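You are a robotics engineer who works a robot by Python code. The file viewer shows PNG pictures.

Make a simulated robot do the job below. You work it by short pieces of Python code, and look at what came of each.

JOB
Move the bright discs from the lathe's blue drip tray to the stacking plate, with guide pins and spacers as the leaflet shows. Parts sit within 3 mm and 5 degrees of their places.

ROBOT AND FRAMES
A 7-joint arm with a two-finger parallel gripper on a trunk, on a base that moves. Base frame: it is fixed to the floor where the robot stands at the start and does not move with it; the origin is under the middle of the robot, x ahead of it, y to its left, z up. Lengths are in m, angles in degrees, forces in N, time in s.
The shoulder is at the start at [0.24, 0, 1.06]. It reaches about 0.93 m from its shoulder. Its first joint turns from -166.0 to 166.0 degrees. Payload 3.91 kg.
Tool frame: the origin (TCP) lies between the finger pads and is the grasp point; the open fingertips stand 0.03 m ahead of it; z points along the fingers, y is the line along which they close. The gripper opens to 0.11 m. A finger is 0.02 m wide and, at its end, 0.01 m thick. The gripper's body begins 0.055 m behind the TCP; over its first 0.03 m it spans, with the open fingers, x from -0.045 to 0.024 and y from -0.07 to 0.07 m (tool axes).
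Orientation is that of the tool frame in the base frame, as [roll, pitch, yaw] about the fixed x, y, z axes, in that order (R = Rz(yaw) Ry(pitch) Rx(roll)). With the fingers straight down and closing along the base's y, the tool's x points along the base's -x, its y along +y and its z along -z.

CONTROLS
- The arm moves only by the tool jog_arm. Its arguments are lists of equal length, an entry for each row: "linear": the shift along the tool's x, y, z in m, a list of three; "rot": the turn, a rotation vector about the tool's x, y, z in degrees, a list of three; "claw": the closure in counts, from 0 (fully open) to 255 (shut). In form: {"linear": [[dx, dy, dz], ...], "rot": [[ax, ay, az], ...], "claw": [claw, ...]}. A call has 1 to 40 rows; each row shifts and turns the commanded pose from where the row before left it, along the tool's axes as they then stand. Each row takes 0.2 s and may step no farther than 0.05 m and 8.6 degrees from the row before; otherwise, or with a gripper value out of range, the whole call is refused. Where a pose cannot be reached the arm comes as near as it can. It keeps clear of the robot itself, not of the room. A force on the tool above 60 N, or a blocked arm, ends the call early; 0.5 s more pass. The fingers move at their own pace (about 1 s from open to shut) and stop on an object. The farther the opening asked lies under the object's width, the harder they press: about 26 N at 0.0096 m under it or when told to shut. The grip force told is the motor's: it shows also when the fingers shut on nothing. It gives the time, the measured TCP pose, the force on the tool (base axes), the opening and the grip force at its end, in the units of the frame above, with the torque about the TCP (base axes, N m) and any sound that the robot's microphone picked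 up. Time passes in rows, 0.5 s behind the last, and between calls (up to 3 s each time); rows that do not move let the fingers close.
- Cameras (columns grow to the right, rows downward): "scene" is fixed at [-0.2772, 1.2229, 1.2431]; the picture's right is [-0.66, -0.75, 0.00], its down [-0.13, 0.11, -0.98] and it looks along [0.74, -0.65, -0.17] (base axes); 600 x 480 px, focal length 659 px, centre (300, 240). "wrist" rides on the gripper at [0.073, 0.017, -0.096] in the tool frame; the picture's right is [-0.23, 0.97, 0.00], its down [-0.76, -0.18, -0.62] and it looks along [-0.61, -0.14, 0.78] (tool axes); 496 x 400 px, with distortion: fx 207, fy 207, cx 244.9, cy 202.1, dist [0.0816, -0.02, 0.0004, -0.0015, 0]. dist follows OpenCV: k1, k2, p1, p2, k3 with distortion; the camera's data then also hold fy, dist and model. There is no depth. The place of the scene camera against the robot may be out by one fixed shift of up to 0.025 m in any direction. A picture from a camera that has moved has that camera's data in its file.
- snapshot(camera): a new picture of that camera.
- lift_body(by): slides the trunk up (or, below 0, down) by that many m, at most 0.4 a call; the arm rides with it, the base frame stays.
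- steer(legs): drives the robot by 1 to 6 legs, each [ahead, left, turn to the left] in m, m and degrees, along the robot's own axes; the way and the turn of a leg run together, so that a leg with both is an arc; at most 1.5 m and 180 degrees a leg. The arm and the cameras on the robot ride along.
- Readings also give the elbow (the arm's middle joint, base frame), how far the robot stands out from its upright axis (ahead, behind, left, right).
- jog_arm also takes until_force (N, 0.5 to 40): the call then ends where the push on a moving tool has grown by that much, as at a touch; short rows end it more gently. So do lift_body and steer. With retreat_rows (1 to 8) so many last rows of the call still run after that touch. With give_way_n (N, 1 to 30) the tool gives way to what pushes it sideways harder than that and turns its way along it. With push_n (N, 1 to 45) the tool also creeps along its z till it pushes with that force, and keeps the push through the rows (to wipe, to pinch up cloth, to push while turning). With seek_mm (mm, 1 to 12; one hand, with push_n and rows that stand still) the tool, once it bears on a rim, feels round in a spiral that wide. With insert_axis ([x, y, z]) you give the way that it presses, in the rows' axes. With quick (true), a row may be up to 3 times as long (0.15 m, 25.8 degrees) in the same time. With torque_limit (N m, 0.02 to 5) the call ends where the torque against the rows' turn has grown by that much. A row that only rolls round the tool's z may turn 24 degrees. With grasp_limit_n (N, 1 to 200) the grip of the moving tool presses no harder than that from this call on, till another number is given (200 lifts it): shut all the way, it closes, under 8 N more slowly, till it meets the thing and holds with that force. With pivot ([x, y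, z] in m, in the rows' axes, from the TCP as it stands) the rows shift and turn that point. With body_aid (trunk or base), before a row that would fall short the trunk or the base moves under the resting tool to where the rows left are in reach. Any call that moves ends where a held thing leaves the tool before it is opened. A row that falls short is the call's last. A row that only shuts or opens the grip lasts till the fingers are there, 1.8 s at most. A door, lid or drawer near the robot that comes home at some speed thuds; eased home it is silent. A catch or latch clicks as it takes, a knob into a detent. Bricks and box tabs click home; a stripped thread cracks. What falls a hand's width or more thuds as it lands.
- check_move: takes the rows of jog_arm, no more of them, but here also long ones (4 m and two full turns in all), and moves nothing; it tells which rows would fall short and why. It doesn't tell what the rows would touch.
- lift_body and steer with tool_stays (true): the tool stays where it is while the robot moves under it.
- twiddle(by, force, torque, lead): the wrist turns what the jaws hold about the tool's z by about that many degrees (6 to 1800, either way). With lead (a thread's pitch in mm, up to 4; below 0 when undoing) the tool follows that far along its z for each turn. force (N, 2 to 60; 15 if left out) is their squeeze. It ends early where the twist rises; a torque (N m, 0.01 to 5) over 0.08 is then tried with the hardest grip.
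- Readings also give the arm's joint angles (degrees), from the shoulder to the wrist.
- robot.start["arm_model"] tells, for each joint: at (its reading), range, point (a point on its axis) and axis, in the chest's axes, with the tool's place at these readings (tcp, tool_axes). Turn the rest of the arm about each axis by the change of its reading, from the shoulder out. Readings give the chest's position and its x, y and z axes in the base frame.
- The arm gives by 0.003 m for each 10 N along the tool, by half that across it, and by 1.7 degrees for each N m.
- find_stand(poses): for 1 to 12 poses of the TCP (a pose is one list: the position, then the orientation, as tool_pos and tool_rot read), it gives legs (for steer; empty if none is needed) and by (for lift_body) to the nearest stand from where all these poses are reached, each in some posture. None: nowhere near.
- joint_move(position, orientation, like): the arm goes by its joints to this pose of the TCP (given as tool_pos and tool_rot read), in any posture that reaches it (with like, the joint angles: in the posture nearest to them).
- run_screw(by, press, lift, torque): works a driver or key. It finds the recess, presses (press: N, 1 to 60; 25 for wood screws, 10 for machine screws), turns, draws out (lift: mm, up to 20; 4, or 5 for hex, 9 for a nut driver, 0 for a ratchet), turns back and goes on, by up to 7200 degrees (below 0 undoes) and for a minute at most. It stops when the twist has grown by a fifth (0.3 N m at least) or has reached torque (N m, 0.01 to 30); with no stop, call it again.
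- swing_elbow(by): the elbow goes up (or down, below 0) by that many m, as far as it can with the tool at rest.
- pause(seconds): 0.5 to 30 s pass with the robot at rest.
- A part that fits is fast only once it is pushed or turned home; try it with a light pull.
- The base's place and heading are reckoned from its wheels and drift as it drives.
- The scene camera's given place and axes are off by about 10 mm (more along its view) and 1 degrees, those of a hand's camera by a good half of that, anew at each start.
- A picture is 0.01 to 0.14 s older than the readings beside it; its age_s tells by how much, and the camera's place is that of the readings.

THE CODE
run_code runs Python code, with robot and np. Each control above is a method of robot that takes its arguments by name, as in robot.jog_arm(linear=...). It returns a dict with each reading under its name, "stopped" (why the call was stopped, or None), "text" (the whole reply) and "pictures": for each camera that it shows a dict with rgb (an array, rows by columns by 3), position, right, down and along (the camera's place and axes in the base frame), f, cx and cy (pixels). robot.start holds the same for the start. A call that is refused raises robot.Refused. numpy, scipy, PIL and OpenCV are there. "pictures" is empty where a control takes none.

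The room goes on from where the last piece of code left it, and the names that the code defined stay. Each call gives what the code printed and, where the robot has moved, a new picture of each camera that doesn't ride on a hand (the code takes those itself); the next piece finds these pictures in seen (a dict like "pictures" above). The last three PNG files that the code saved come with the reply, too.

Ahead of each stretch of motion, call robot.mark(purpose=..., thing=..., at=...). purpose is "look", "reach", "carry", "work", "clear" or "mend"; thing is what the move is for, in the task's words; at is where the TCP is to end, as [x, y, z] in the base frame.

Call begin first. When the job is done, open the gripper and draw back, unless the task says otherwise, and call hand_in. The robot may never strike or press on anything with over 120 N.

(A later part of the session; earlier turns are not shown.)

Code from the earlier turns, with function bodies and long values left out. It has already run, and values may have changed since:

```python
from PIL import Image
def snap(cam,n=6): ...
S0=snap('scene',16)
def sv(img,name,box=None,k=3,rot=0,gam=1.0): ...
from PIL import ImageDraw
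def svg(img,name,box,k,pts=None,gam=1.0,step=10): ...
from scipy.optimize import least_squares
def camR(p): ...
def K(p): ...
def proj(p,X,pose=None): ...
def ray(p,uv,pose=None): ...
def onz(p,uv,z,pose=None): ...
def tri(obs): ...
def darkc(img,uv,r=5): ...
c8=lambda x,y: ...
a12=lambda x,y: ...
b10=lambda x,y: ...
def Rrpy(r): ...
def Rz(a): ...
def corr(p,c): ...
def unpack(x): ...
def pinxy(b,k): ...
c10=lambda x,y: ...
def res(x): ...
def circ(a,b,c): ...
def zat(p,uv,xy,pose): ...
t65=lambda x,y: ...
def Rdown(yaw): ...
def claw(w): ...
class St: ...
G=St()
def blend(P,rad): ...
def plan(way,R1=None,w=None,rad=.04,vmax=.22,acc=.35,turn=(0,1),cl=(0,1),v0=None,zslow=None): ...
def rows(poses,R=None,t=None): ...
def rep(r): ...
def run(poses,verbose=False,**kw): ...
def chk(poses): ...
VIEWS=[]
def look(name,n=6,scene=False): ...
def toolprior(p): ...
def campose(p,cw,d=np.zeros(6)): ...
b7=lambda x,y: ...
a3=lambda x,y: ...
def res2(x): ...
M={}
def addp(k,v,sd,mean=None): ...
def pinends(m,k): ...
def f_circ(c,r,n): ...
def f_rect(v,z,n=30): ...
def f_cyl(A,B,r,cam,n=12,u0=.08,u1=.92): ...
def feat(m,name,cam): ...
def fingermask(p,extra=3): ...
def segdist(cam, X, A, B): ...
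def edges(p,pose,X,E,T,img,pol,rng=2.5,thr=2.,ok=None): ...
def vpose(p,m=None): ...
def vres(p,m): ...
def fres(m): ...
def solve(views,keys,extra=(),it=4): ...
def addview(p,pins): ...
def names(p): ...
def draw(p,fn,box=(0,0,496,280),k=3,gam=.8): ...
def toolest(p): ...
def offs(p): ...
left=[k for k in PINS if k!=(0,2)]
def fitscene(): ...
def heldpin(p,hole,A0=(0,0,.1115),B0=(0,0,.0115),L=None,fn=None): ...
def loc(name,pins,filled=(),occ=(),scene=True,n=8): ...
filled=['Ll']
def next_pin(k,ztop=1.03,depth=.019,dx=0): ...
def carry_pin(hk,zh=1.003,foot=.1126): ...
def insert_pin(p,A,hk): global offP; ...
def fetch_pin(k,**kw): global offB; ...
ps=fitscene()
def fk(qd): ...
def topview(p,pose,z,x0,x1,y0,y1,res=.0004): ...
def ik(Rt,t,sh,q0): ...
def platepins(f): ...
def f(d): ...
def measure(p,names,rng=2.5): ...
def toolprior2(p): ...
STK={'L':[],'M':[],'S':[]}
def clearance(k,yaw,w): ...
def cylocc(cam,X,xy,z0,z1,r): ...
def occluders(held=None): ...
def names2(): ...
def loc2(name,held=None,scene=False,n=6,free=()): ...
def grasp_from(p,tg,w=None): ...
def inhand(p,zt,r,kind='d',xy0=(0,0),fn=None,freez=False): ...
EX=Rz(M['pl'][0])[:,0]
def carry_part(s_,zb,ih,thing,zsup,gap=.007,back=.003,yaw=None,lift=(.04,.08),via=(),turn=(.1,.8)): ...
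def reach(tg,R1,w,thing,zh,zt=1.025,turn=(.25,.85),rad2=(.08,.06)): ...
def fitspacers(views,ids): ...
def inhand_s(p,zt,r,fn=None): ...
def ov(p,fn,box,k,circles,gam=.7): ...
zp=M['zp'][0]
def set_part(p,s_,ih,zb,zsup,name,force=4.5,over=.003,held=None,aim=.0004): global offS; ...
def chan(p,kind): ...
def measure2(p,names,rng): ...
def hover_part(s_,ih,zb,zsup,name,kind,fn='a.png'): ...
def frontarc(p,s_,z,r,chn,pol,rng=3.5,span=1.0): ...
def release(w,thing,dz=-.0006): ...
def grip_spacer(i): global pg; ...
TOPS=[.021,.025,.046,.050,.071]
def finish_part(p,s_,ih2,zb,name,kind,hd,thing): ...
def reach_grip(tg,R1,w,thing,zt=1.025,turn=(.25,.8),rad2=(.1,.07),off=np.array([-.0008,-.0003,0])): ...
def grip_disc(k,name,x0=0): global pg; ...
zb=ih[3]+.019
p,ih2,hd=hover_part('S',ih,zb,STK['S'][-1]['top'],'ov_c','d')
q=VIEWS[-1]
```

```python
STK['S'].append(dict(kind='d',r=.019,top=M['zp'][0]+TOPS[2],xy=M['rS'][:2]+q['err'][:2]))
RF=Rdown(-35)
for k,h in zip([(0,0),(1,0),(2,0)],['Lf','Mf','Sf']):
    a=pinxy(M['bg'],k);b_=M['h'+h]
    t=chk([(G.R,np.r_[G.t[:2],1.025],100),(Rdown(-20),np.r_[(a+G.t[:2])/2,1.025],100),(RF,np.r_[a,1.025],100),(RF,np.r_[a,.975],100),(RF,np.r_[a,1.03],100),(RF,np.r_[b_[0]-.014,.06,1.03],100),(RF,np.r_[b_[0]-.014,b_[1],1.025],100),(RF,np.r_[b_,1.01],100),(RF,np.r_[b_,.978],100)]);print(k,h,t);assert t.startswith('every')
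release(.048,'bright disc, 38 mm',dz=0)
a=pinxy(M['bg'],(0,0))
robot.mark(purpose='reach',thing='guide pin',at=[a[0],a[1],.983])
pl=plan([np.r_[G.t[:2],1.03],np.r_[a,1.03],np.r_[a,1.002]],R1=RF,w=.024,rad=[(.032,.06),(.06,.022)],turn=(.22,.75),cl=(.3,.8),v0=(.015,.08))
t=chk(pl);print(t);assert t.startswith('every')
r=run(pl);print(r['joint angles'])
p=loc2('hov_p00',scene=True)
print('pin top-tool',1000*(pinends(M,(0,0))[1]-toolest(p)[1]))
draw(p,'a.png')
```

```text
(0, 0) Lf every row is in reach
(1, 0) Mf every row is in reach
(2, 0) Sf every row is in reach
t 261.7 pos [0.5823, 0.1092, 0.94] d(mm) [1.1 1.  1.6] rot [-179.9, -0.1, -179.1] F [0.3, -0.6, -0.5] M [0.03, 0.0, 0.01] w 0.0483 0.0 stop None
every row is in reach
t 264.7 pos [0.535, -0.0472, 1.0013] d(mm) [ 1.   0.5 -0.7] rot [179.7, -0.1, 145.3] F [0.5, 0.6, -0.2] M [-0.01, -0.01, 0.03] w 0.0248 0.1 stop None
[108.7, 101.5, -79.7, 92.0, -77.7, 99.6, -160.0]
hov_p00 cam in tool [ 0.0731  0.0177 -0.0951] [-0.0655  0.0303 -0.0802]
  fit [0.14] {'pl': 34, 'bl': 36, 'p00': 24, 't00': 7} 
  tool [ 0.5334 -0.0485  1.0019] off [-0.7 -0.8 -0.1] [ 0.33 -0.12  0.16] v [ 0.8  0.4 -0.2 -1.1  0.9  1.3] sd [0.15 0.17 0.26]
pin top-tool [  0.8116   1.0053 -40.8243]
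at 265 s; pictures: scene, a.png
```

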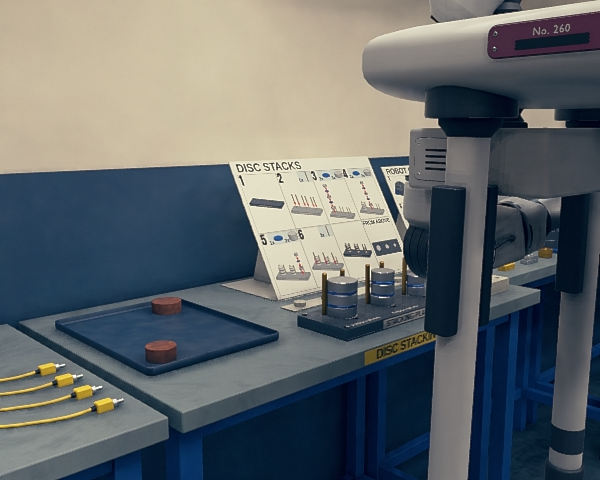

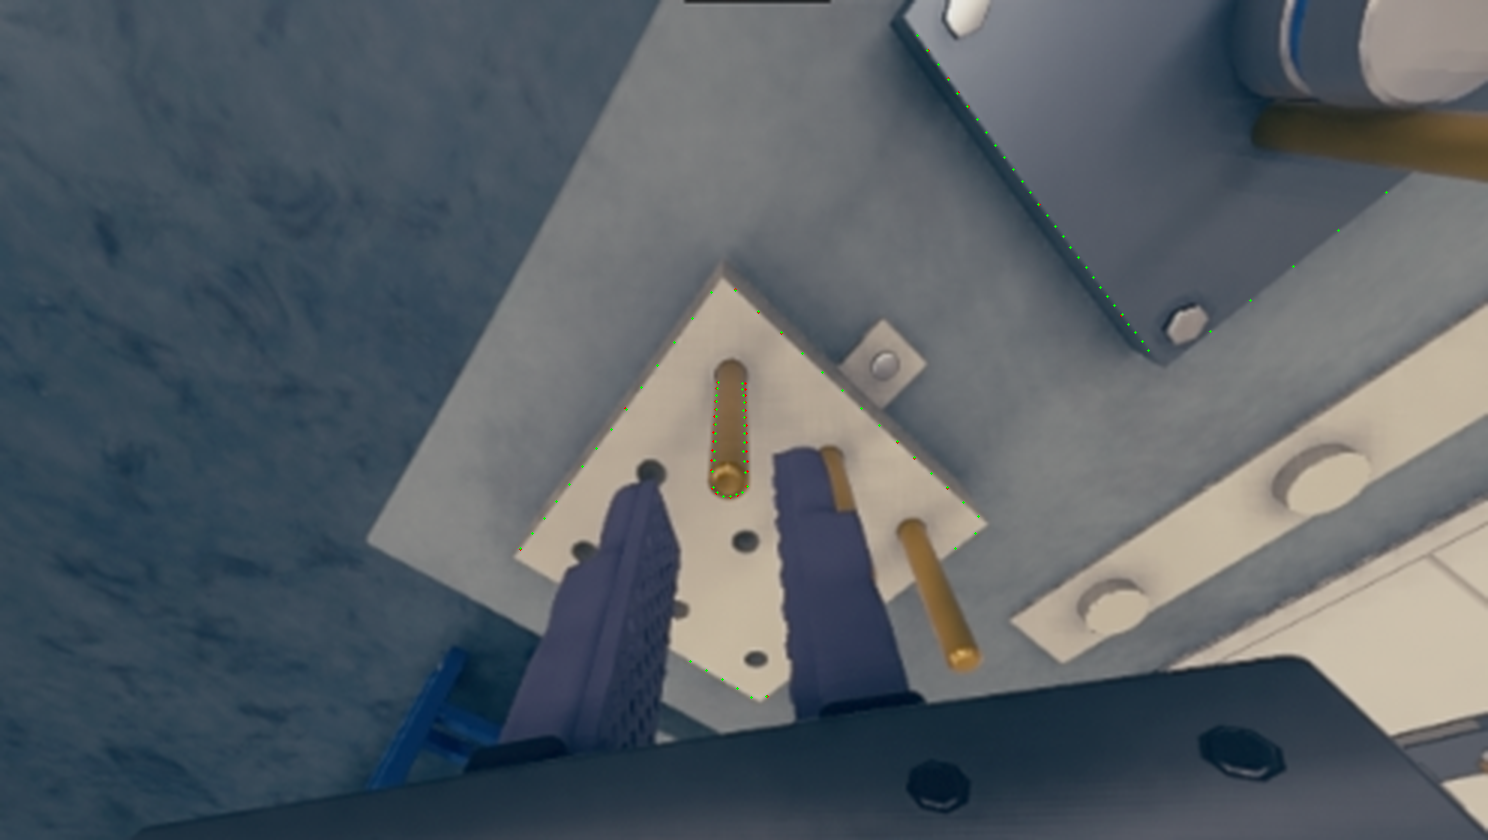

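```python
def grip_front(k,name):
    left.remove(k);r=G.last
    p=look(name,6);p['prior']=toolprior2(p);addp('v'+name,np.zeros(6),np.array([.0015,.0015,.0025,.001,.001,.0007]))
    p['occ2']=occluders((pinxy(M['bg'],k),.88,.9615,.0045));p['names']=names2()
    for rng in(4,2,1.5):
        measure2(p,p['names'],rng);SD,q=solve([p],['v'+name],it=2)
    R_,t_=toolest(p);B=R_.T@(pinends(M,k)[1]-t_);A=R_.T@(np.r_[pinends(M,k)[0][:2],M['zt'][0]-.1015]-t_)
    print('  fit',q,'tool',t_,'off',(1000*offs(p)[0]).round(1),offs(p)[1].round(2),'top in tool',(1000*B).round(1),'foot',(1000*A).round(1))
    assert .0072<r['grip_width']<.0098 and np.hypot(*r['wrist_force'][:2])<5
    return p,A,B
def carry_front(hk,A0,off,via,back=.0025,gap=.009):
    h=np.r_[M['h'+hk],M['zp']]-G.R@A0-off
    robot.mark(purpose='carry',thing='guide pin',at=list(h-[0,0,.0185]))
    zc=M['zb'][0]+.022+A0[2];hv=h-EX*back+[0,0,gap]
    way=[np.r_[G.t[:2],zc]]+[np.r_[v,zc] for v in via]+[np.r_[(h-EX*.008)[:2],zc],hv]
    pl=plan(way,rad=[(.012,.03)]+[.05]*len(via)+[(.03,.012)],v0=(.03,.06),zslow=(.03,.06),vmax=.18)
    t=chk(pl);assert t.startswith('every'),t
    return run(pl)
def heldpin2(p,hole,A0,B0,fn=None):
    pose=vpose(p);Rt,tt=toolest(p);B0=np.array([B0[0],-.0003,B0[2]])
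    x=np.r_[tt+Rt@np.array([A0[0],-.0003,A0[2]]),tt+Rt@B0,.0046];x0=x.copy()
    pp={k:v for k,v in p.items() if k!='mask'};z=np.array([0,0,1.]);ztip=tt[2]-.03
    def F(x):
        A,B=x[:3],x[3:6];r0=x[6];u1=(ztip-.026-x0[2])/(x0[5]-x0[2])
        X,E=f_cyl(A,B,r0,pose[1],18,.12,u1);o={'w':(X,E,np.tile(z,(len(X),1)),.4)}
        a=np.linspace(-.7,.7,7)+np.arctan2(*(pose[1]-A)[[1,0]]);e=np.stack([np.cos(a),np.sin(a),0*a],1)
        o['foot']=(A+z*.001+r0*e,e,np.cross(z,e),.6);return o
    for rng in(3.5,1.5):
        ms={k:edges(pp,pose,v[0],v[1],v[2],chan(p,'rb'),-1,rng,3) for k,v in F(x).items()}
        def f(x):
            r=[]
            for k,v in F(x).items():
                idx,uv,n=ms[k]
                if len(idx): rr=((proj(p,v[0][idx],pose)-uv)*n).sum(1)/v[3];r+=list(rr/(1+(rr/1.5)**2)**.25)
            return np.r_[r,Rt.T@(x[3:6]-x0[3:6])/[.0006,.0004,.0002],(x[:2]-x0[:2])/.004,(x[2]-x0[2])/.0002,(x[6]-.0046)/.0002]
        o=least_squares(f,x,x_scale=.001);x=o.x
    A,B=x[:3],x[3:6]
    print('n',{k:len(v[0]) for k,v in ms.items()},'rms',np.sqrt(np.mean(o.fun**2)).round(2),'r',x[6].round(5),'foot in tool',(1000*Rt.T@(A-tt)).round(2),'lean',(1000*(B-A)).round(2),'foot-hole',(1000*(A-np.r_[M['h'+hole],M['zp']])).round(2))
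    if fn:
        box=(205,85,285,190);k=10;im=Image.fromarray((255*(p['rgb']/255.)**.7).astype(np.uint8)).crop(box);im=im.resize((im.width*k,im.height*k),Image.LANCZOS);d=ImageDraw.Draw(im)
        L_=[(proj(p,v[0],pose),(255,0,0)) for v in F(x).values()]+[(v[1],(0,255,0)) for v in ms.values()]+[(proj(p,f_circ(np.r_[M['h'+hole],M['zp']],.005,24)[0],pose),(255,0,255))]
        for q,cc in L_:
            for u in q:
                X=(u[0]+.5-box[0])*k;Y=(u[1]+.5-box[1])*k;d.ellipse([X-1.5,Y-1.5,X+1.5,Y+1.5],fill=cc)
        im.save(fn)
    return A,B
def hover_front(hk,A0,B0,name):
    p=loc2(name,held=(B0[2],.1015,.004),scene=True,n=8)
    A,B=heldpin2(p,hk,A0,B0,'b.png');draw(p,'a.png')
    svg(p['scene']['rgb'],'c.png',(315,245,430,335),10,gam=.8,pts=proj(S0,np.array([A,B,np.r_[M['h'+hk],M['zp']]]),ps))
    return p,A,B
r=grasp_from(p,np.r_[pinends(M,(0,0))[1][:2],.9825])
pg,A0,B0=grip_front((0,0),'grip_p00')
assert .0205<B0[2]<.0232
r=carry_front('Lf',A0,np.array([-.0008,0,0]),[(.529,.06),(.527,.27)])
print(r['joint angles'])
p,A,B=hover_front('Lf',A0,B0,'ov_Lf')
```

```text
t 266.5 pos [0.536, -0.046, 0.9825] d(mm) [ 1.4  0.9 -0.1] rot [179.8, 0.0, 145.3] F [-0.6, 0.5, 0.7] M [0.01, -0.04, -0.01] w 0.0088 25.9 stop None
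grip_p00 cam in tool [ 0.0736  0.0167 -0.0974] [-0.0127  0.0597 -0.0073]
  fit [0.08] tool [ 0.535  -0.0473  0.9825] off [ 0.3 -0.4 -0. ] [ 0.19 -0.16  0.18] top in tool [ 0.6 -0.7 21.4] foot [  0.6  -1.2 122.9]
t 270.7 pos [0.5429, 0.3399, 1.0099] d(mm) [ 0.9  1.5 -1.4] rot [179.9, -0.1, 145.4] F [0.2, 0.2, -1.0] M [0.01, 0.04, 0.0] w 0.0088 25.5 stop None
[94.6, 109.6, -64.8, 139.8, -58.5, 90.1, -95.6]
ov_Lf cam in tool [ 0.0742  0.0152 -0.0973] [-0.1117 -0.02    0.1097]
  fit [0.12] {'hSf': 11, 'pl': 66} 
  tool [0.5425 0.3371 1.0115] off [ 0.5 -1.2  0.2] [ 0.05 -0.07  0.17] v [-1.5  0.  -0.2  0.3  0.2  1.1] sd [0.24 0.21 0.33]
n {'w': 35, 'foot': 7} rms 0.72 r 0.00429 foot in tool [  0.15  -1.27 122.91] lean [  0.13   0.81 101.5 ] foot-hole [-0.74 -1.44  9.17]
at 271 s; pictures: scene, b.png, a.png, c.png
```

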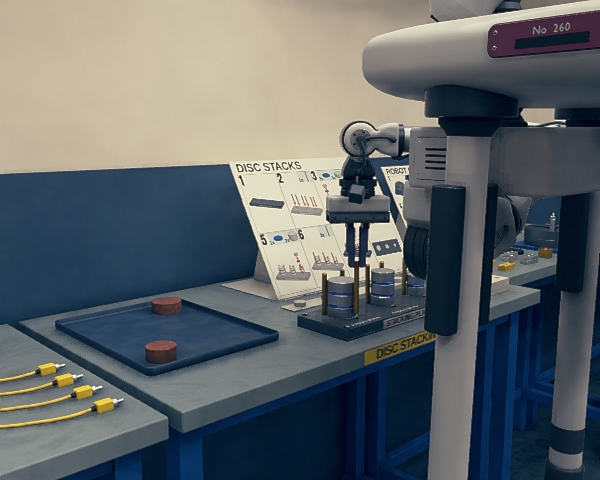

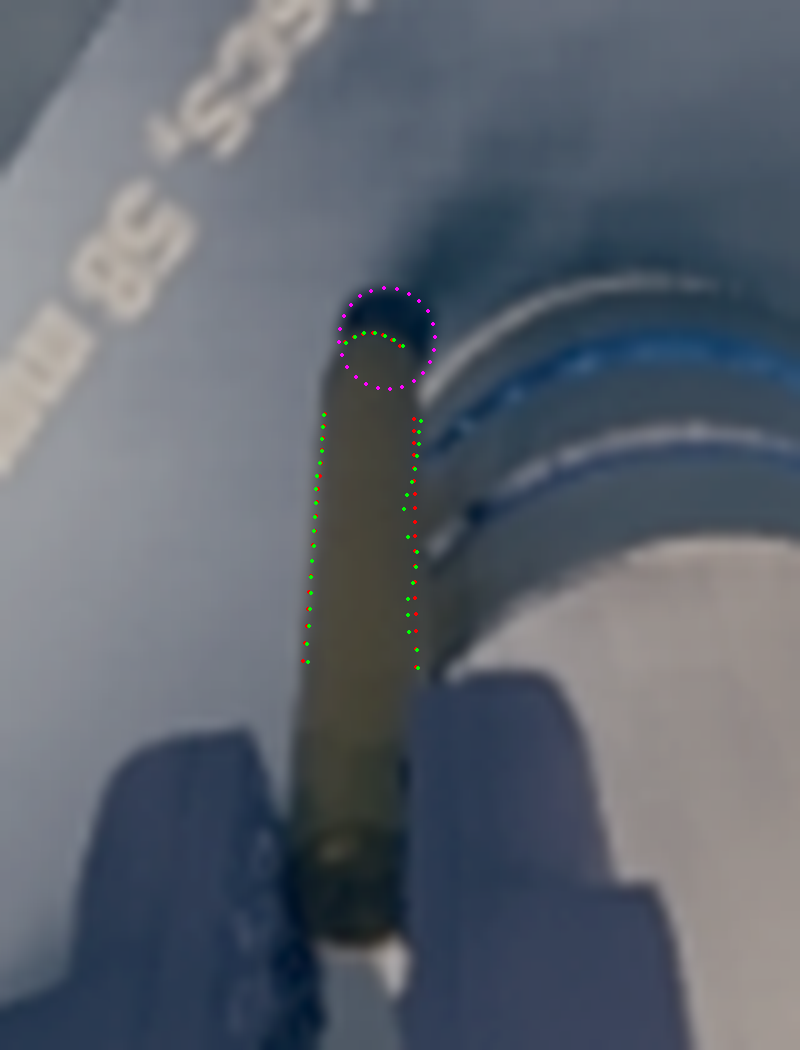

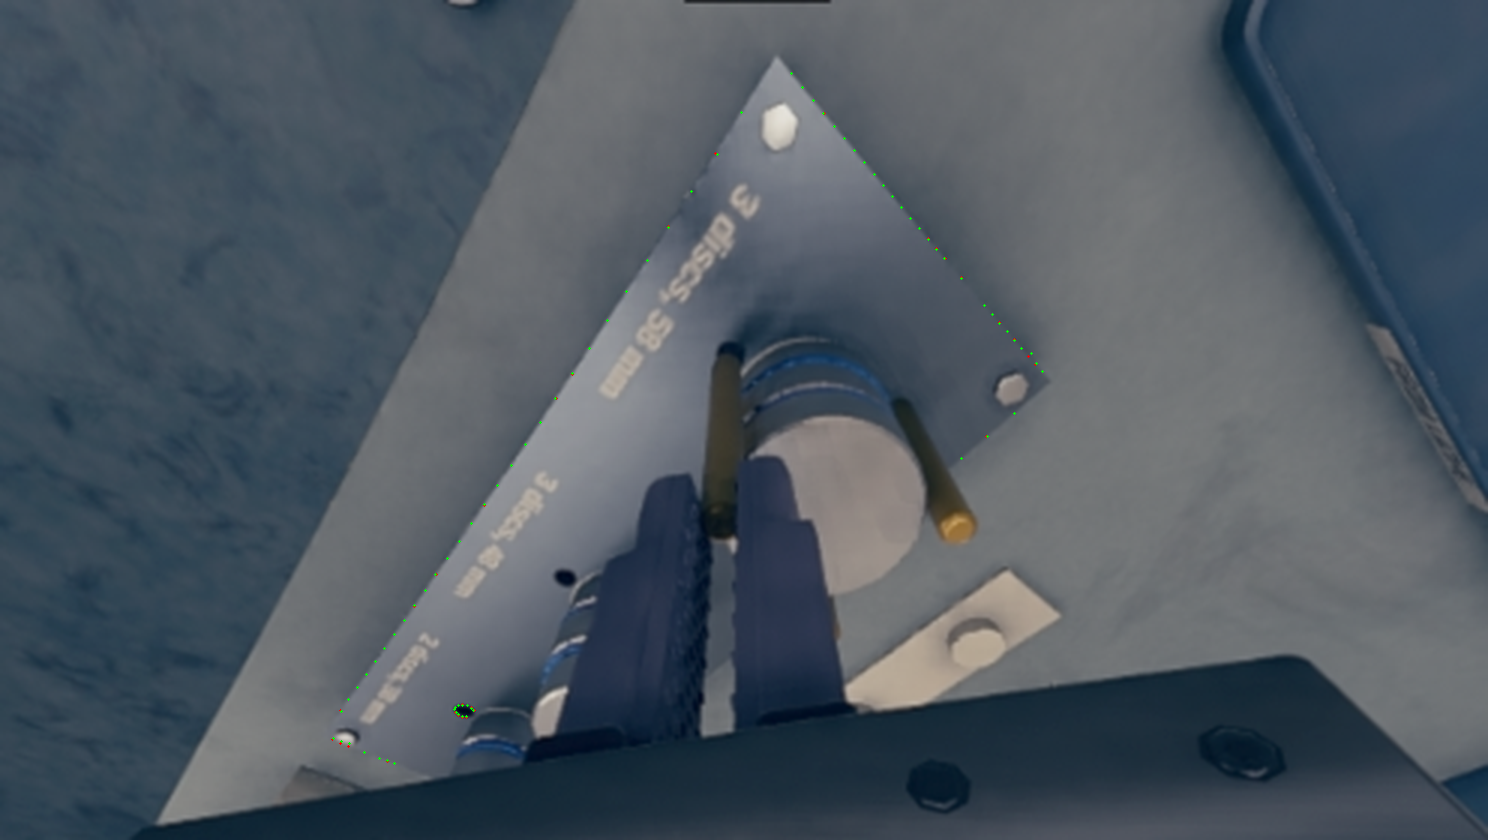

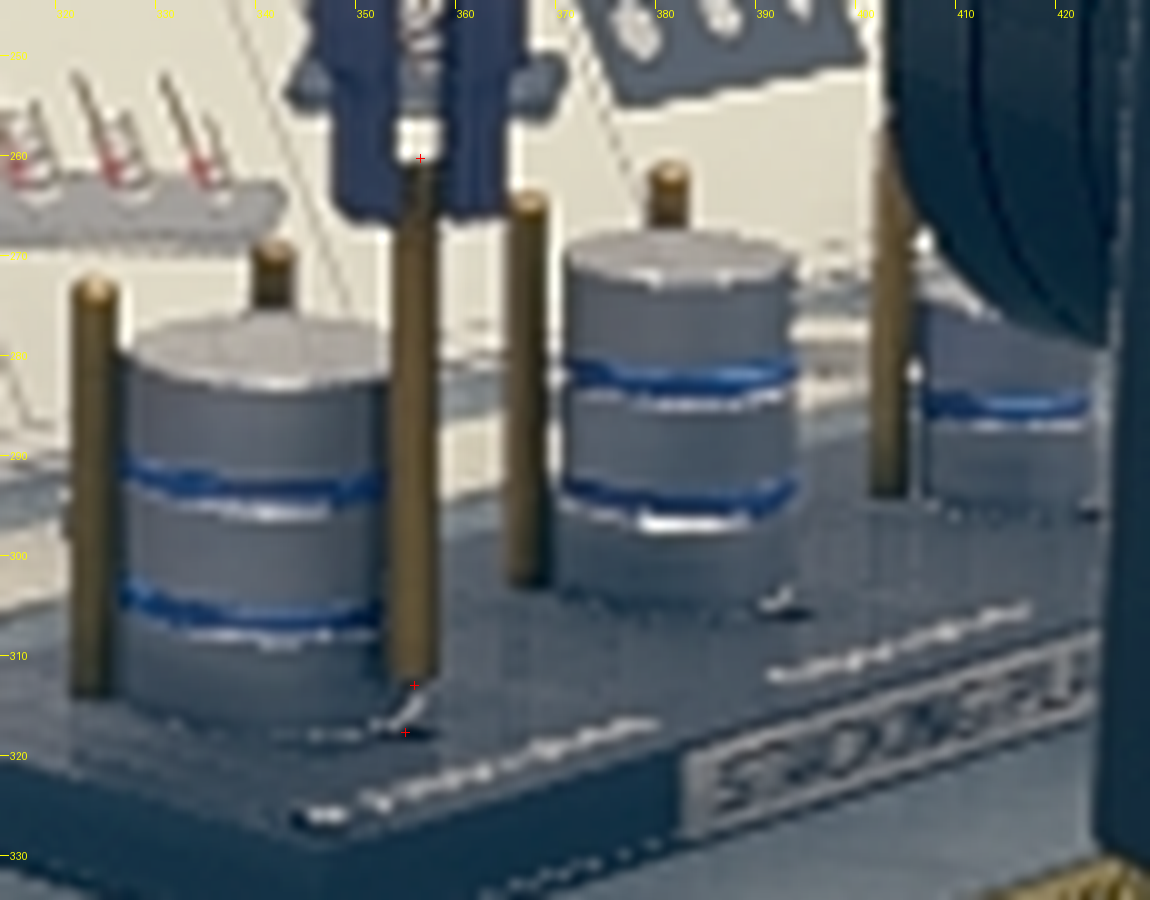

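```python
def insert_front(p,A,hk,d):
    gap=1000*(A[2]-M['zp'][0])
    zs_=np.r_[np.array([.22,.52,.78,1.])*(gap-1),gap+np.array([1,4,8,12,15,17,18.5,19.7,20.9,22])]/1000
    t0_=G.t.copy()
    pl=[(G.R,t0_+np.r_[np.array(d)*min(1,(i+1)/2),-z_],255) for i,z_ in enumerate(zs_)]
    r=robot.jog_arm(**rows(pl),until_force=4);G.R,G.t,G.c=pl[-1];G.last=r;rep(r)
    filled.append(hk)
    q=loc2('in'+hk,scene=True)
    dz=toolest(p)[1][2]-toolest(q)[1][2]
    if r['stopped']: G.t=np.r_[G.t[:2],t0_[2]-dz];q['cmd']=(G.R,G.t.copy())
    print('depth in hole (mm)',round(1000*dz-gap,1))
    svg(q['scene']['rgb'],'c.png',(315,245,430,335),10,gam=.8);svg(q['rgb'],'b.png',(190,85,330,220),7,gam=.7)
    return q,1000*dz-gap
q,dep=insert_front(p,A,'Lf',[.0005,.0009])
```

```text
t 274.2 pos [0.5427, 0.3393, 0.9824] d(mm) [0.2 0.  2.3] rot [180.0, -0.1, 145.4] F [-0.2, -0.3, 0.9] M [0.03, -0.01, 0.02] w 0.0088 26.2 stop stopped in row 14: the force on the tool changed by as much as was asked; the commanded pose now lies on the row's line, as far along as the tool got
inLf cam in tool [ 0.0738  0.0172 -0.0966] [-0.1305 -0.0577  0.0708]
  fit [0.12] {'hSf': 4, 'pl': 61} 
  tool [0.5427 0.3387 0.9828] off [ 0.2 -0.6  2.7] [ 0.03 -0.01  0.12] v [ 0.1 -0.  -1.   0.   1.6  0.4] sd [0.21 0.18 0.38]
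depth in hole (mm) 19.4
at 274 s; pictures: scene, c.png, b.png
```

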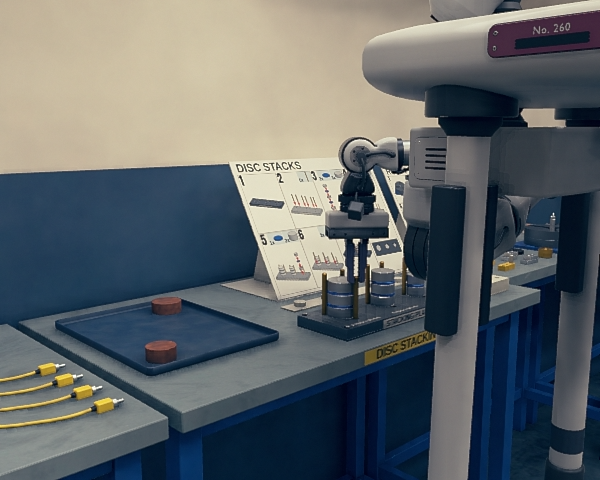

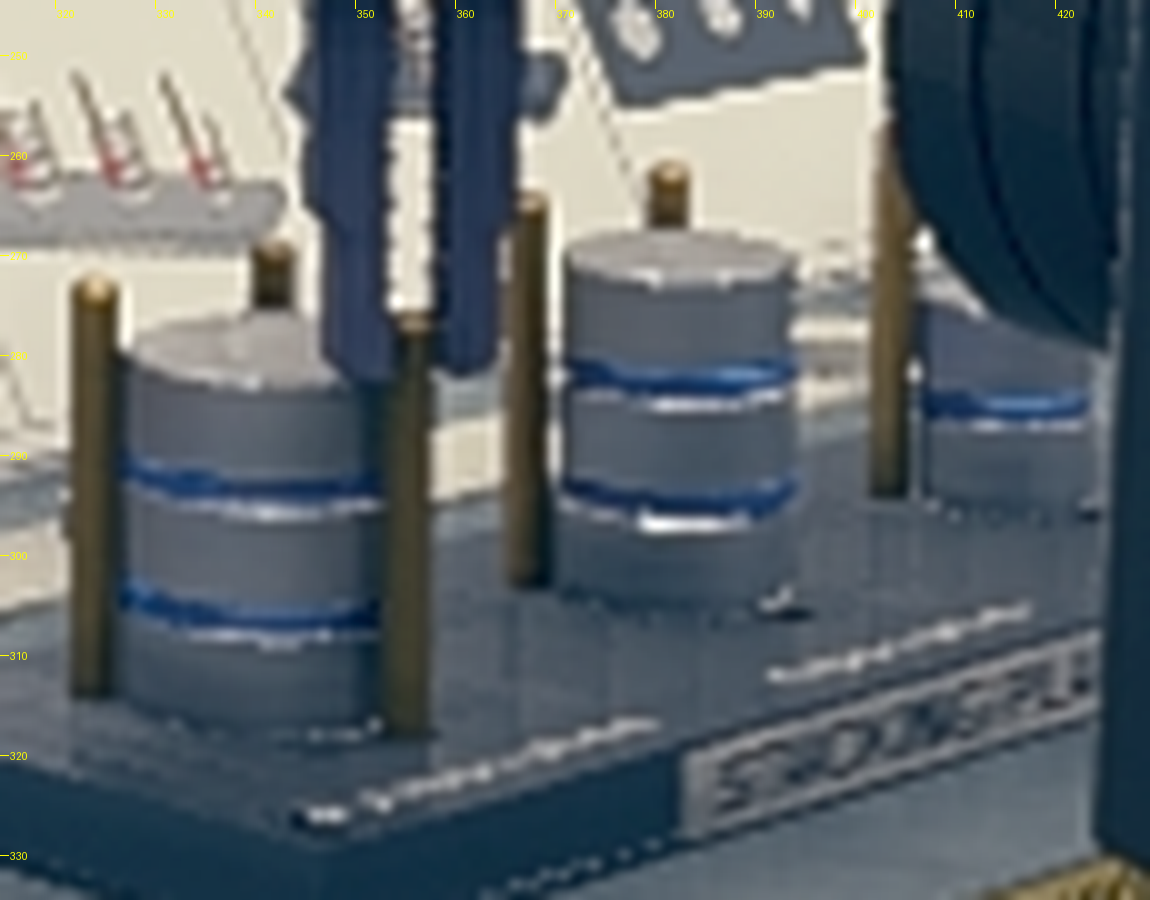

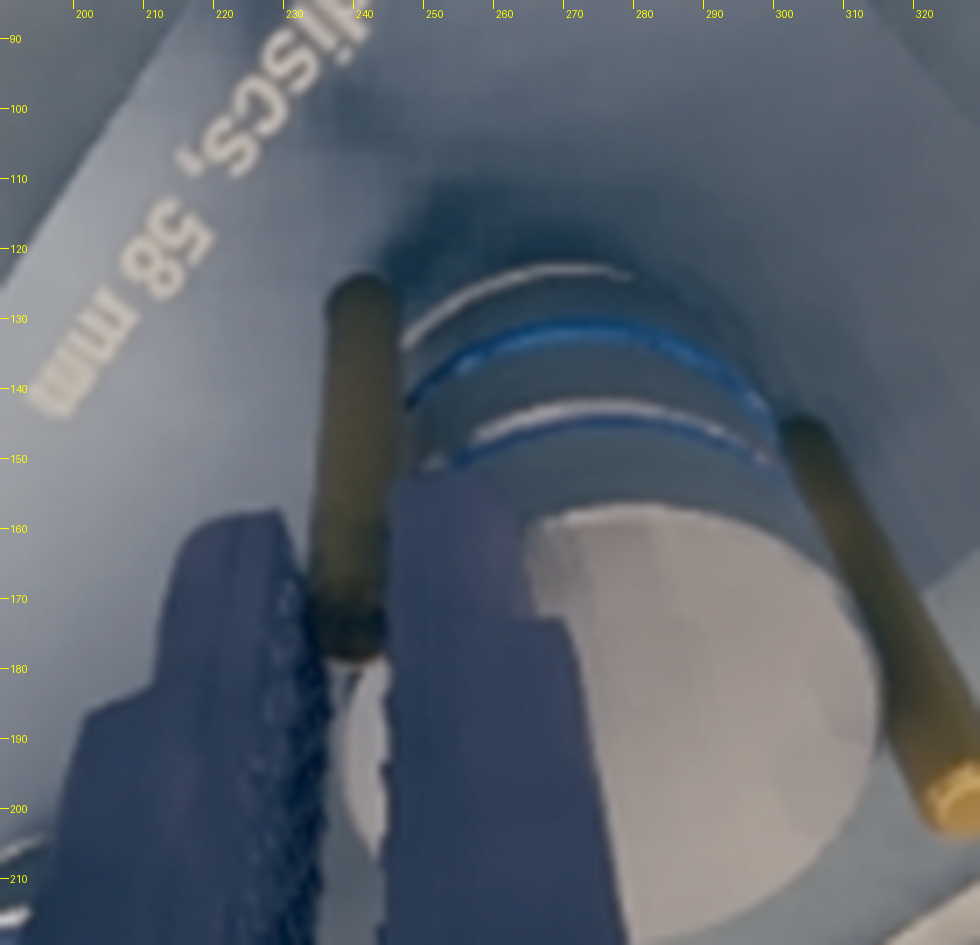

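```python
def to_pin(k,zg,name):
    robot.mark(purpose='clear',thing='guide pin',at=[G.t[0],G.t[1],1.025])
    run([(G.R,G.t,claw(.016))])
    a=pinxy(M['bg'],k)
    robot.mark(purpose='reach',thing='guide pin',at=[a[0],a[1],zg])
    pl=plan([np.r_[G.t[:2],1.028],np.r_[a,1.028],np.r_[a,1.002]],w=.024,rad=[(.03,.06),(.06,.022)],cl=(.1,.6),v0=(.012,.07))
    t=chk(pl);assert t.startswith('every'),t
    run(pl);p=loc2(name,scene=True)
    print('pin top-tool',1000*(pinends(M,k)[1]-toolest(p)[1]))
    assert np.linalg.norm((pinends(M,k)[1]-toolest(p)[1])[:2])<.004
    grasp_from(p,np.r_[pinends(M,k)[1][:2],zg]);return p
ph=to_pin((1,0),.9827,'hov_p10')
pg,A0,B0=grip_front((1,0),'grip_p10')
assert .0205<B0[2]<.0235
r=carry_front('Mf',A0,np.array([.0002,-.0007,0]),[(.536,.05),(.535,.165)],back=.002)
p,A,B=hover_front('Mf',A0,B0,'ov_Mf')
```

```text
t 275.1 pos [0.5427, 0.3393, 0.9824] d(mm) [ 0.2  0.  -0.3] rot [180.0, -0.1, 145.4] F [0.5, 0.2, -0.3] M [0.01, -0.04, 0.0] w 0.016 0.1 stop None
t 278.4 pos [0.5801, -0.0444, 1.0012] d(mm) [ 1.2  2.1 -0.8] rot [179.9, -0.2, 145.4] F [0.1, 0.3, -0.6] M [-0.01, 0.01, -0.04] w 0.0238 0.1 stop None
hov_p10 cam in tool [ 0.0727  0.0166 -0.0977] [-0.1913 -0.0959  0.0325]
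  fit [0.16] {'pl': 25, 'bl': 40, 'p10': 24, 't10': 7} 
  tool [ 0.5791 -0.0464  1.0019] off [ 0.2  0.1 -0.1] [0.16 0.04 0.19] v [ 0.7  0.4  0.  -0.3  1.  -0. ] sd [0.15 0.16 0.22]
pin top-tool [ -0.1523  -0.1429 -40.7622]
t 280.4 pos [0.5791, -0.0464, 0.9827] d(mm) [ 0.3  0.2 -0.1] rot [180.0, -0.2, 145.4] F [0.6, -0.1, -1.0] M [0.01, -0.03, 0.02] w 0.0087 26.2 stop None
grip_p10 cam in tool [ 0.0741  0.019  -0.0962] [-0.3331 -0.0053  0.0913]
  fit [0.08] tool [ 0.5786 -0.0466  0.9822] off [-0.2 -0.  -0.6] [ 0.05 -0.01  0.16] top in tool [-0.2  0.3 21.1] foot [ -0.1   0.1 122.6]
t 283.8 pos [0.5481, 0.2192, 1.0093] d(mm) [ 0.   0.8 -1.7] rot [180.0, -0.2, 145.4] F [-0.1, -0.3, -0.2] M [0.0, -0.02, 0.01] w 0.0087 26.3 stop None
ov_Mf cam in tool [ 0.072   0.0171 -0.0976] [-0.0841 -0.0421 -0.0014]
  fit [0.12] {'pl': 37, 'bl': 14} 
  tool [0.5483 0.2164 1.0103] off [ 0.2 -2.  -0.6] [0.09 0.1  0.2 ] v [ 0.  -0.1 -0.3 -0.2  0.   0.4] sd [0.24 0.65 0.42]
n {'w': 35, 'foot': 7} rms 0.51 r 0.00453 foot in tool [ -0.82  -0.39 122.61] lean [ -0.12   0.36 101.5 ] foot-hole [-1.84 -2.    8.35]
at 284 s; pictures: scene, b.png, a.png, c.png
```

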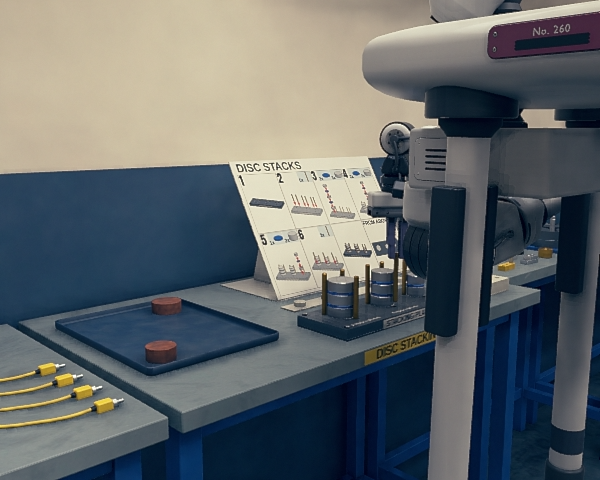

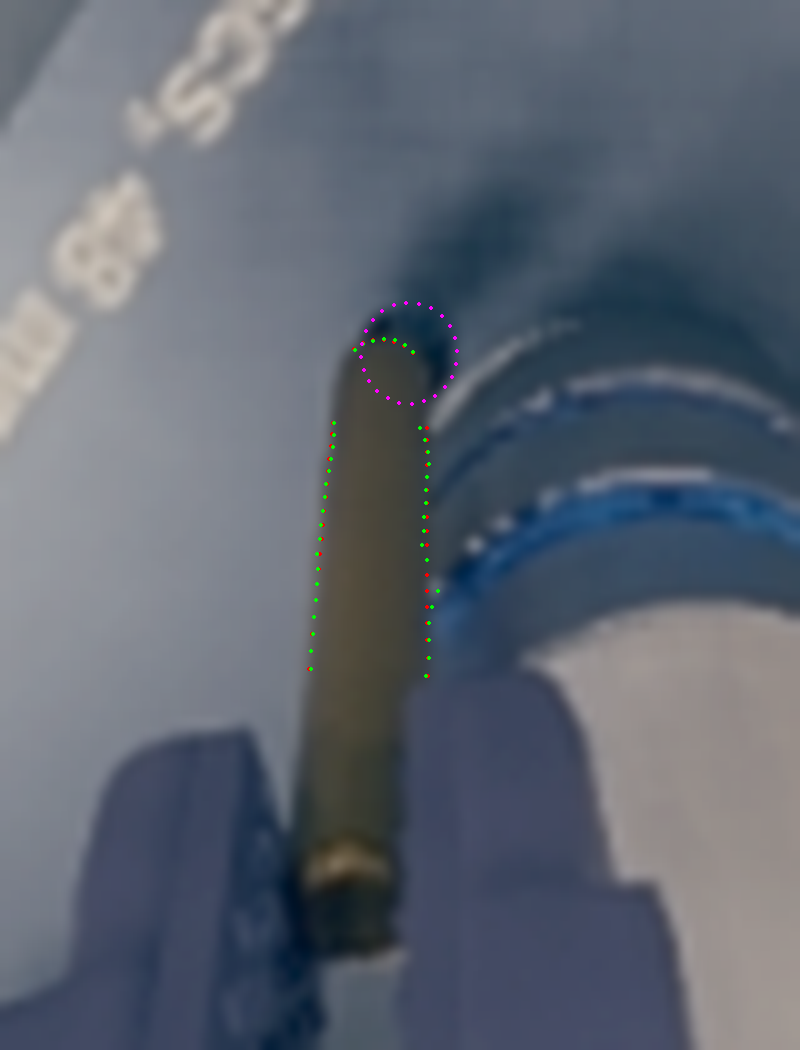

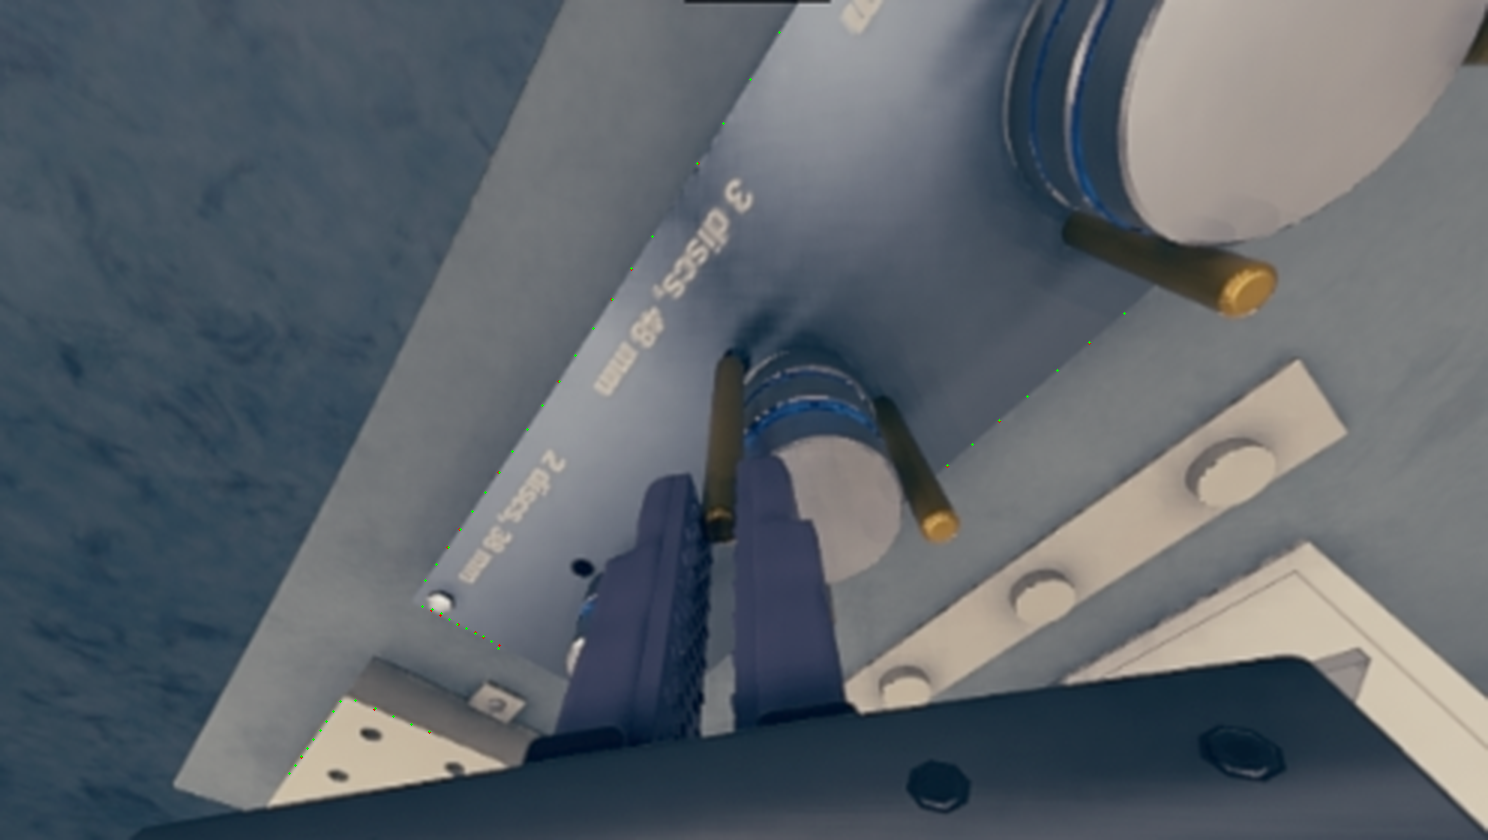

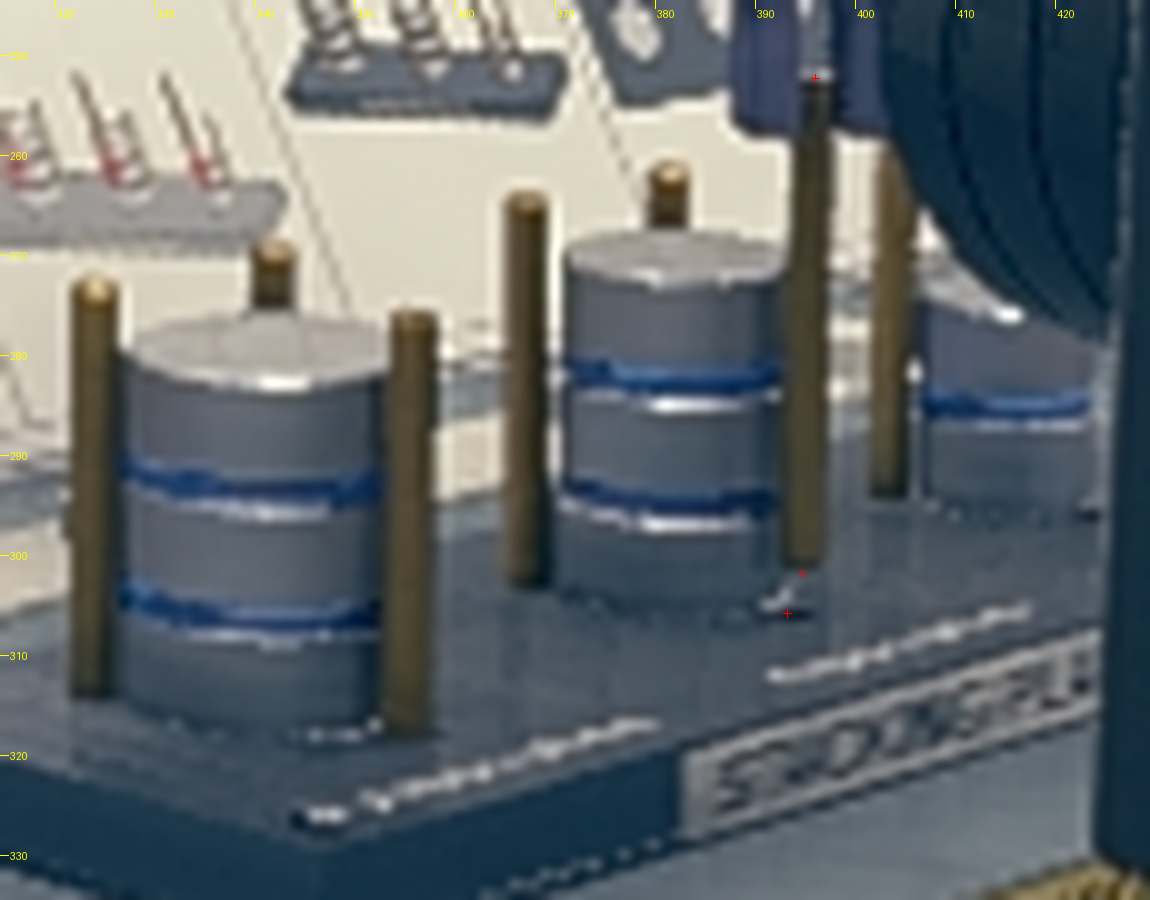

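```python
uv=darkc(p['f32'],a3(582,567),5);e_=onz(p,uv,M['zp'][0],vpose(p))[0][:2]-M['hSf'];print('Sf seen - model',1000*e_)
assert np.abs(e_).max()<.0012
d=M['hMf']-A[:2]+.5*e_+[-.0001,-.0005];print(1000*d)
q,dep=insert_front(p,A,'Mf',d)
```

```text
Sf seen - model [ 0.169  -0.4174]
[1.8206 1.2867]
t 286.8 pos [0.5491, 0.2208, 0.9815] d(mm) [-0.8  1.1  0.9] rot [180.0, -0.1, 145.4] F [-0.6, -1.2, 4.3] M [-0.04, 0.04, 0.01] w 0.0087 26.5 stop None
inMf cam in tool [ 0.0718  0.0184 -0.0967] [ 0.0306 -0.0457  0.0194]
  fit [0.09] {'pl': 34, 'bl': 7} 
  tool [0.5504 0.2182 0.9823] off [ 0.5 -1.5  1.7] [0.07 0.04 0.21] v [-0.1 -0.2  0.1  0.5 -0.3  0.7] sd [0.2  0.68 0.37]
depth in hole (mm) 19.7
at 287 s; pictures: scene, c.png, b.png
```

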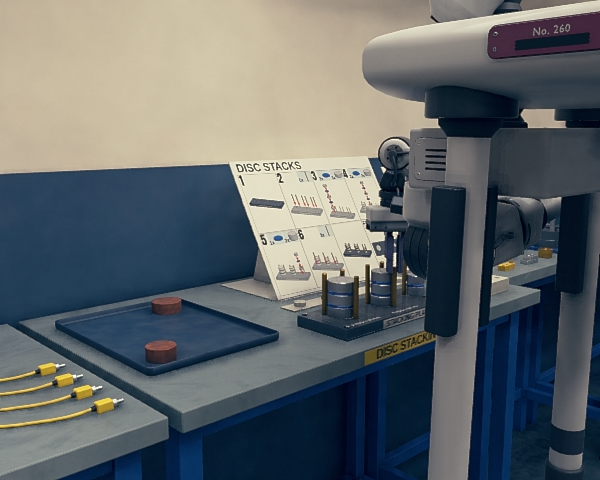

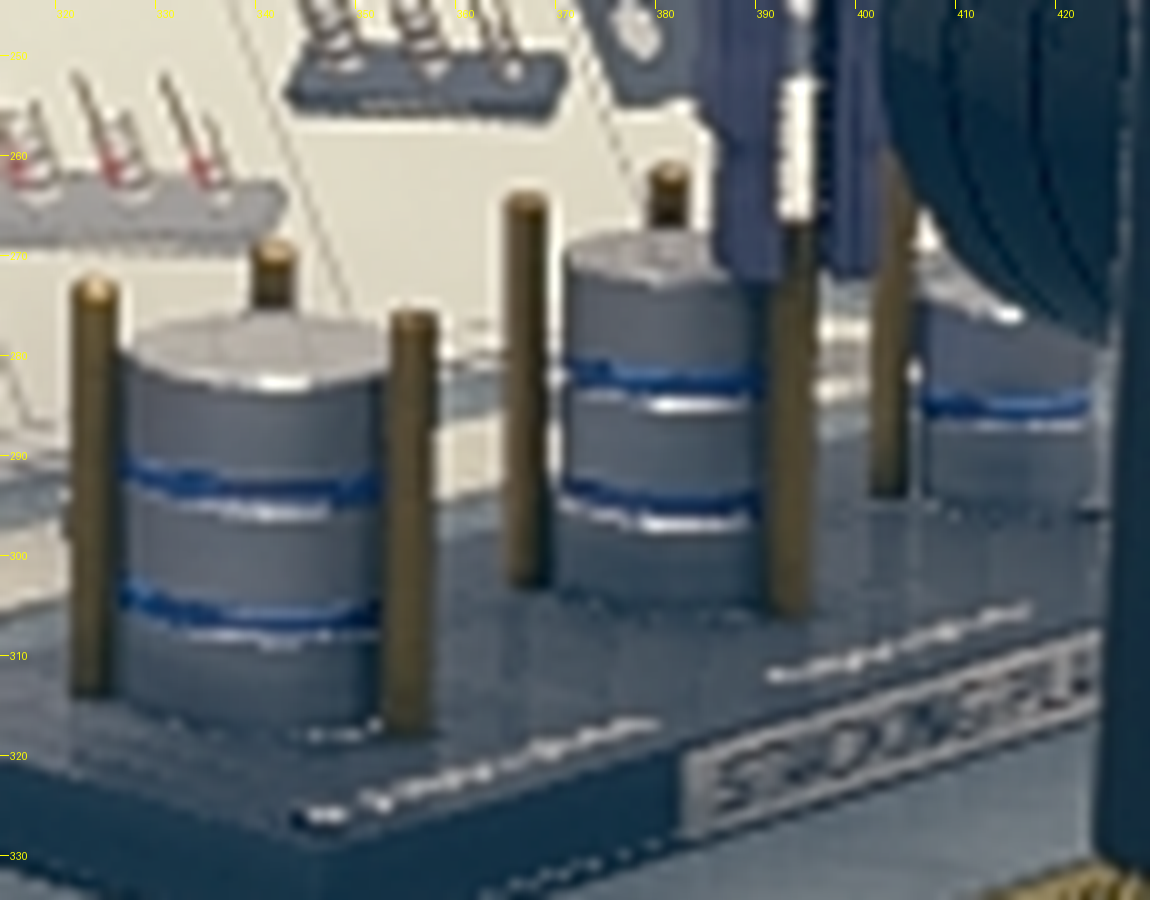

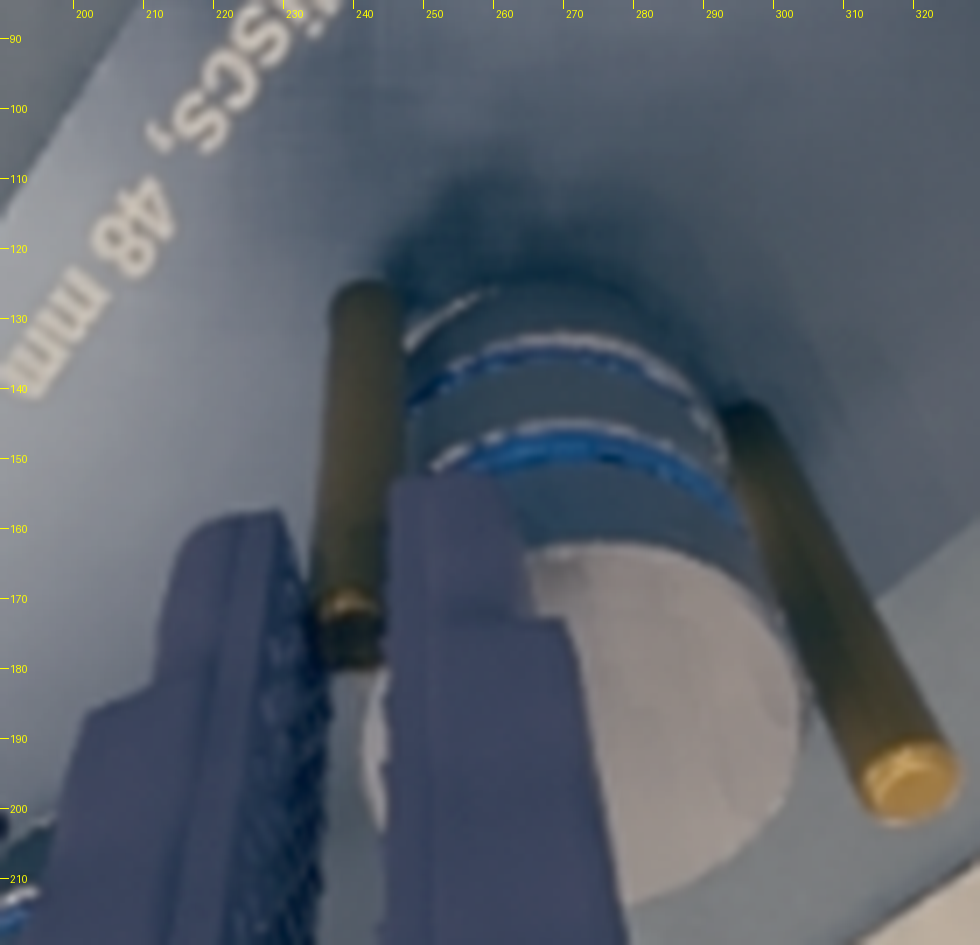

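```python
robot.mark(purpose='clear',thing='guide pin',at=[G.t[0],G.t[1],1.025])
def to_pin2(k,zg,name):
    t=G.t+[0,0,.0014]
    run([(G.R,t,255),(G.R,t,claw(.016))])
    a=pinxy(M['bg'],k)
    robot.mark(purpose='reach',thing='guide pin',at=[a[0],a[1],zg])
    tg=np.r_[pinends(M,k)[1][:2],zg]
    pl=plan([np.r_[G.t[:2],1.028],np.r_[tg[:2],1.028],tg],w=.024,rad=[(.03,.06),(.06,.028)],cl=(.1,.6),v0=(.012,.07),zslow=(.03,.07))
    t=chk(pl);assert t.startswith('every'),t
    return run(pl+[(pl[-1][0],pl[-1][1],255)])
r=to_pin2((2,0),.974,'hov_p20')
pg,A0,B0=grip_front((2,0),'grip_p20')
assert .010<B0[2]<.016
r=carry_front('Sf',A0,np.array([.0002,-.0010,0]),[(.548,.03)],back=.002)
p,A,B=hover_front('Sf',A0,B0,'ov_Sf')
```

```text
t 287.7 pos [0.5511, 0.2199, 0.9824] d(mm) [1.2 0.2 0.4] rot [180.0, -0.1, 145.4] F [0.0, 0.3, 0.4] M [0.03, 0.03, 0.01] w 0.0159 0.0 stop None
t 291.9 pos [0.6273, -0.0433, 0.9744] d(mm) [3.4 2.1 0.4] rot [-179.9, -0.3, 145.3] F [0.3, -0.2, 0.8] M [-0.01, 0.0, 0.01] w 0.0086 26.3 stop None
grip_p20 cam in tool [ 0.0737  0.0145 -0.0958] [-0.0904  0.1052 -0.0496]
  fit [0.09] tool [ 0.6248 -0.0462  0.9733] off [ 0.9 -0.8 -0.7] [0.09 0.21 0.18] top in tool [ 1.1  0.1 12.2] foot [  0.9   0.1 113.7]
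t 294.9 pos [0.5565, 0.1088, 1.0019] d(mm) [-0.2  0.4 -0.2] rot [180.0, -0.3, 145.3] F [0.7, 0.5, -0.1] M [-0.02, 0.02, -0.01] w 0.0086 26.0 stop None
ov_Sf cam in tool [ 0.0723  0.0181 -0.0971] [-0.2547  0.0292 -0.0773]
  fit [0.06] {'hSf': 4, 'pl': 29, 'bl': 24} 
  tool [0.557  0.1077 1.0015] off [ 0.3 -0.7 -0.6] [0.13 0.13 0.26] v [ 0.8  0.   1.7  0.1  1.3 -0.8] sd [0.22 0.24 0.34]
n {'w': 32, 'foot': 7} rms 0.51 r 0.00456 foot in tool [  0.24  -0.28 113.7 ] lean [ -0.44   0.24 101.5 ] foot-hole [-1.91 -0.16  8.42]
at 295 s; pictures: scene, b.png, a.png, c.png
```

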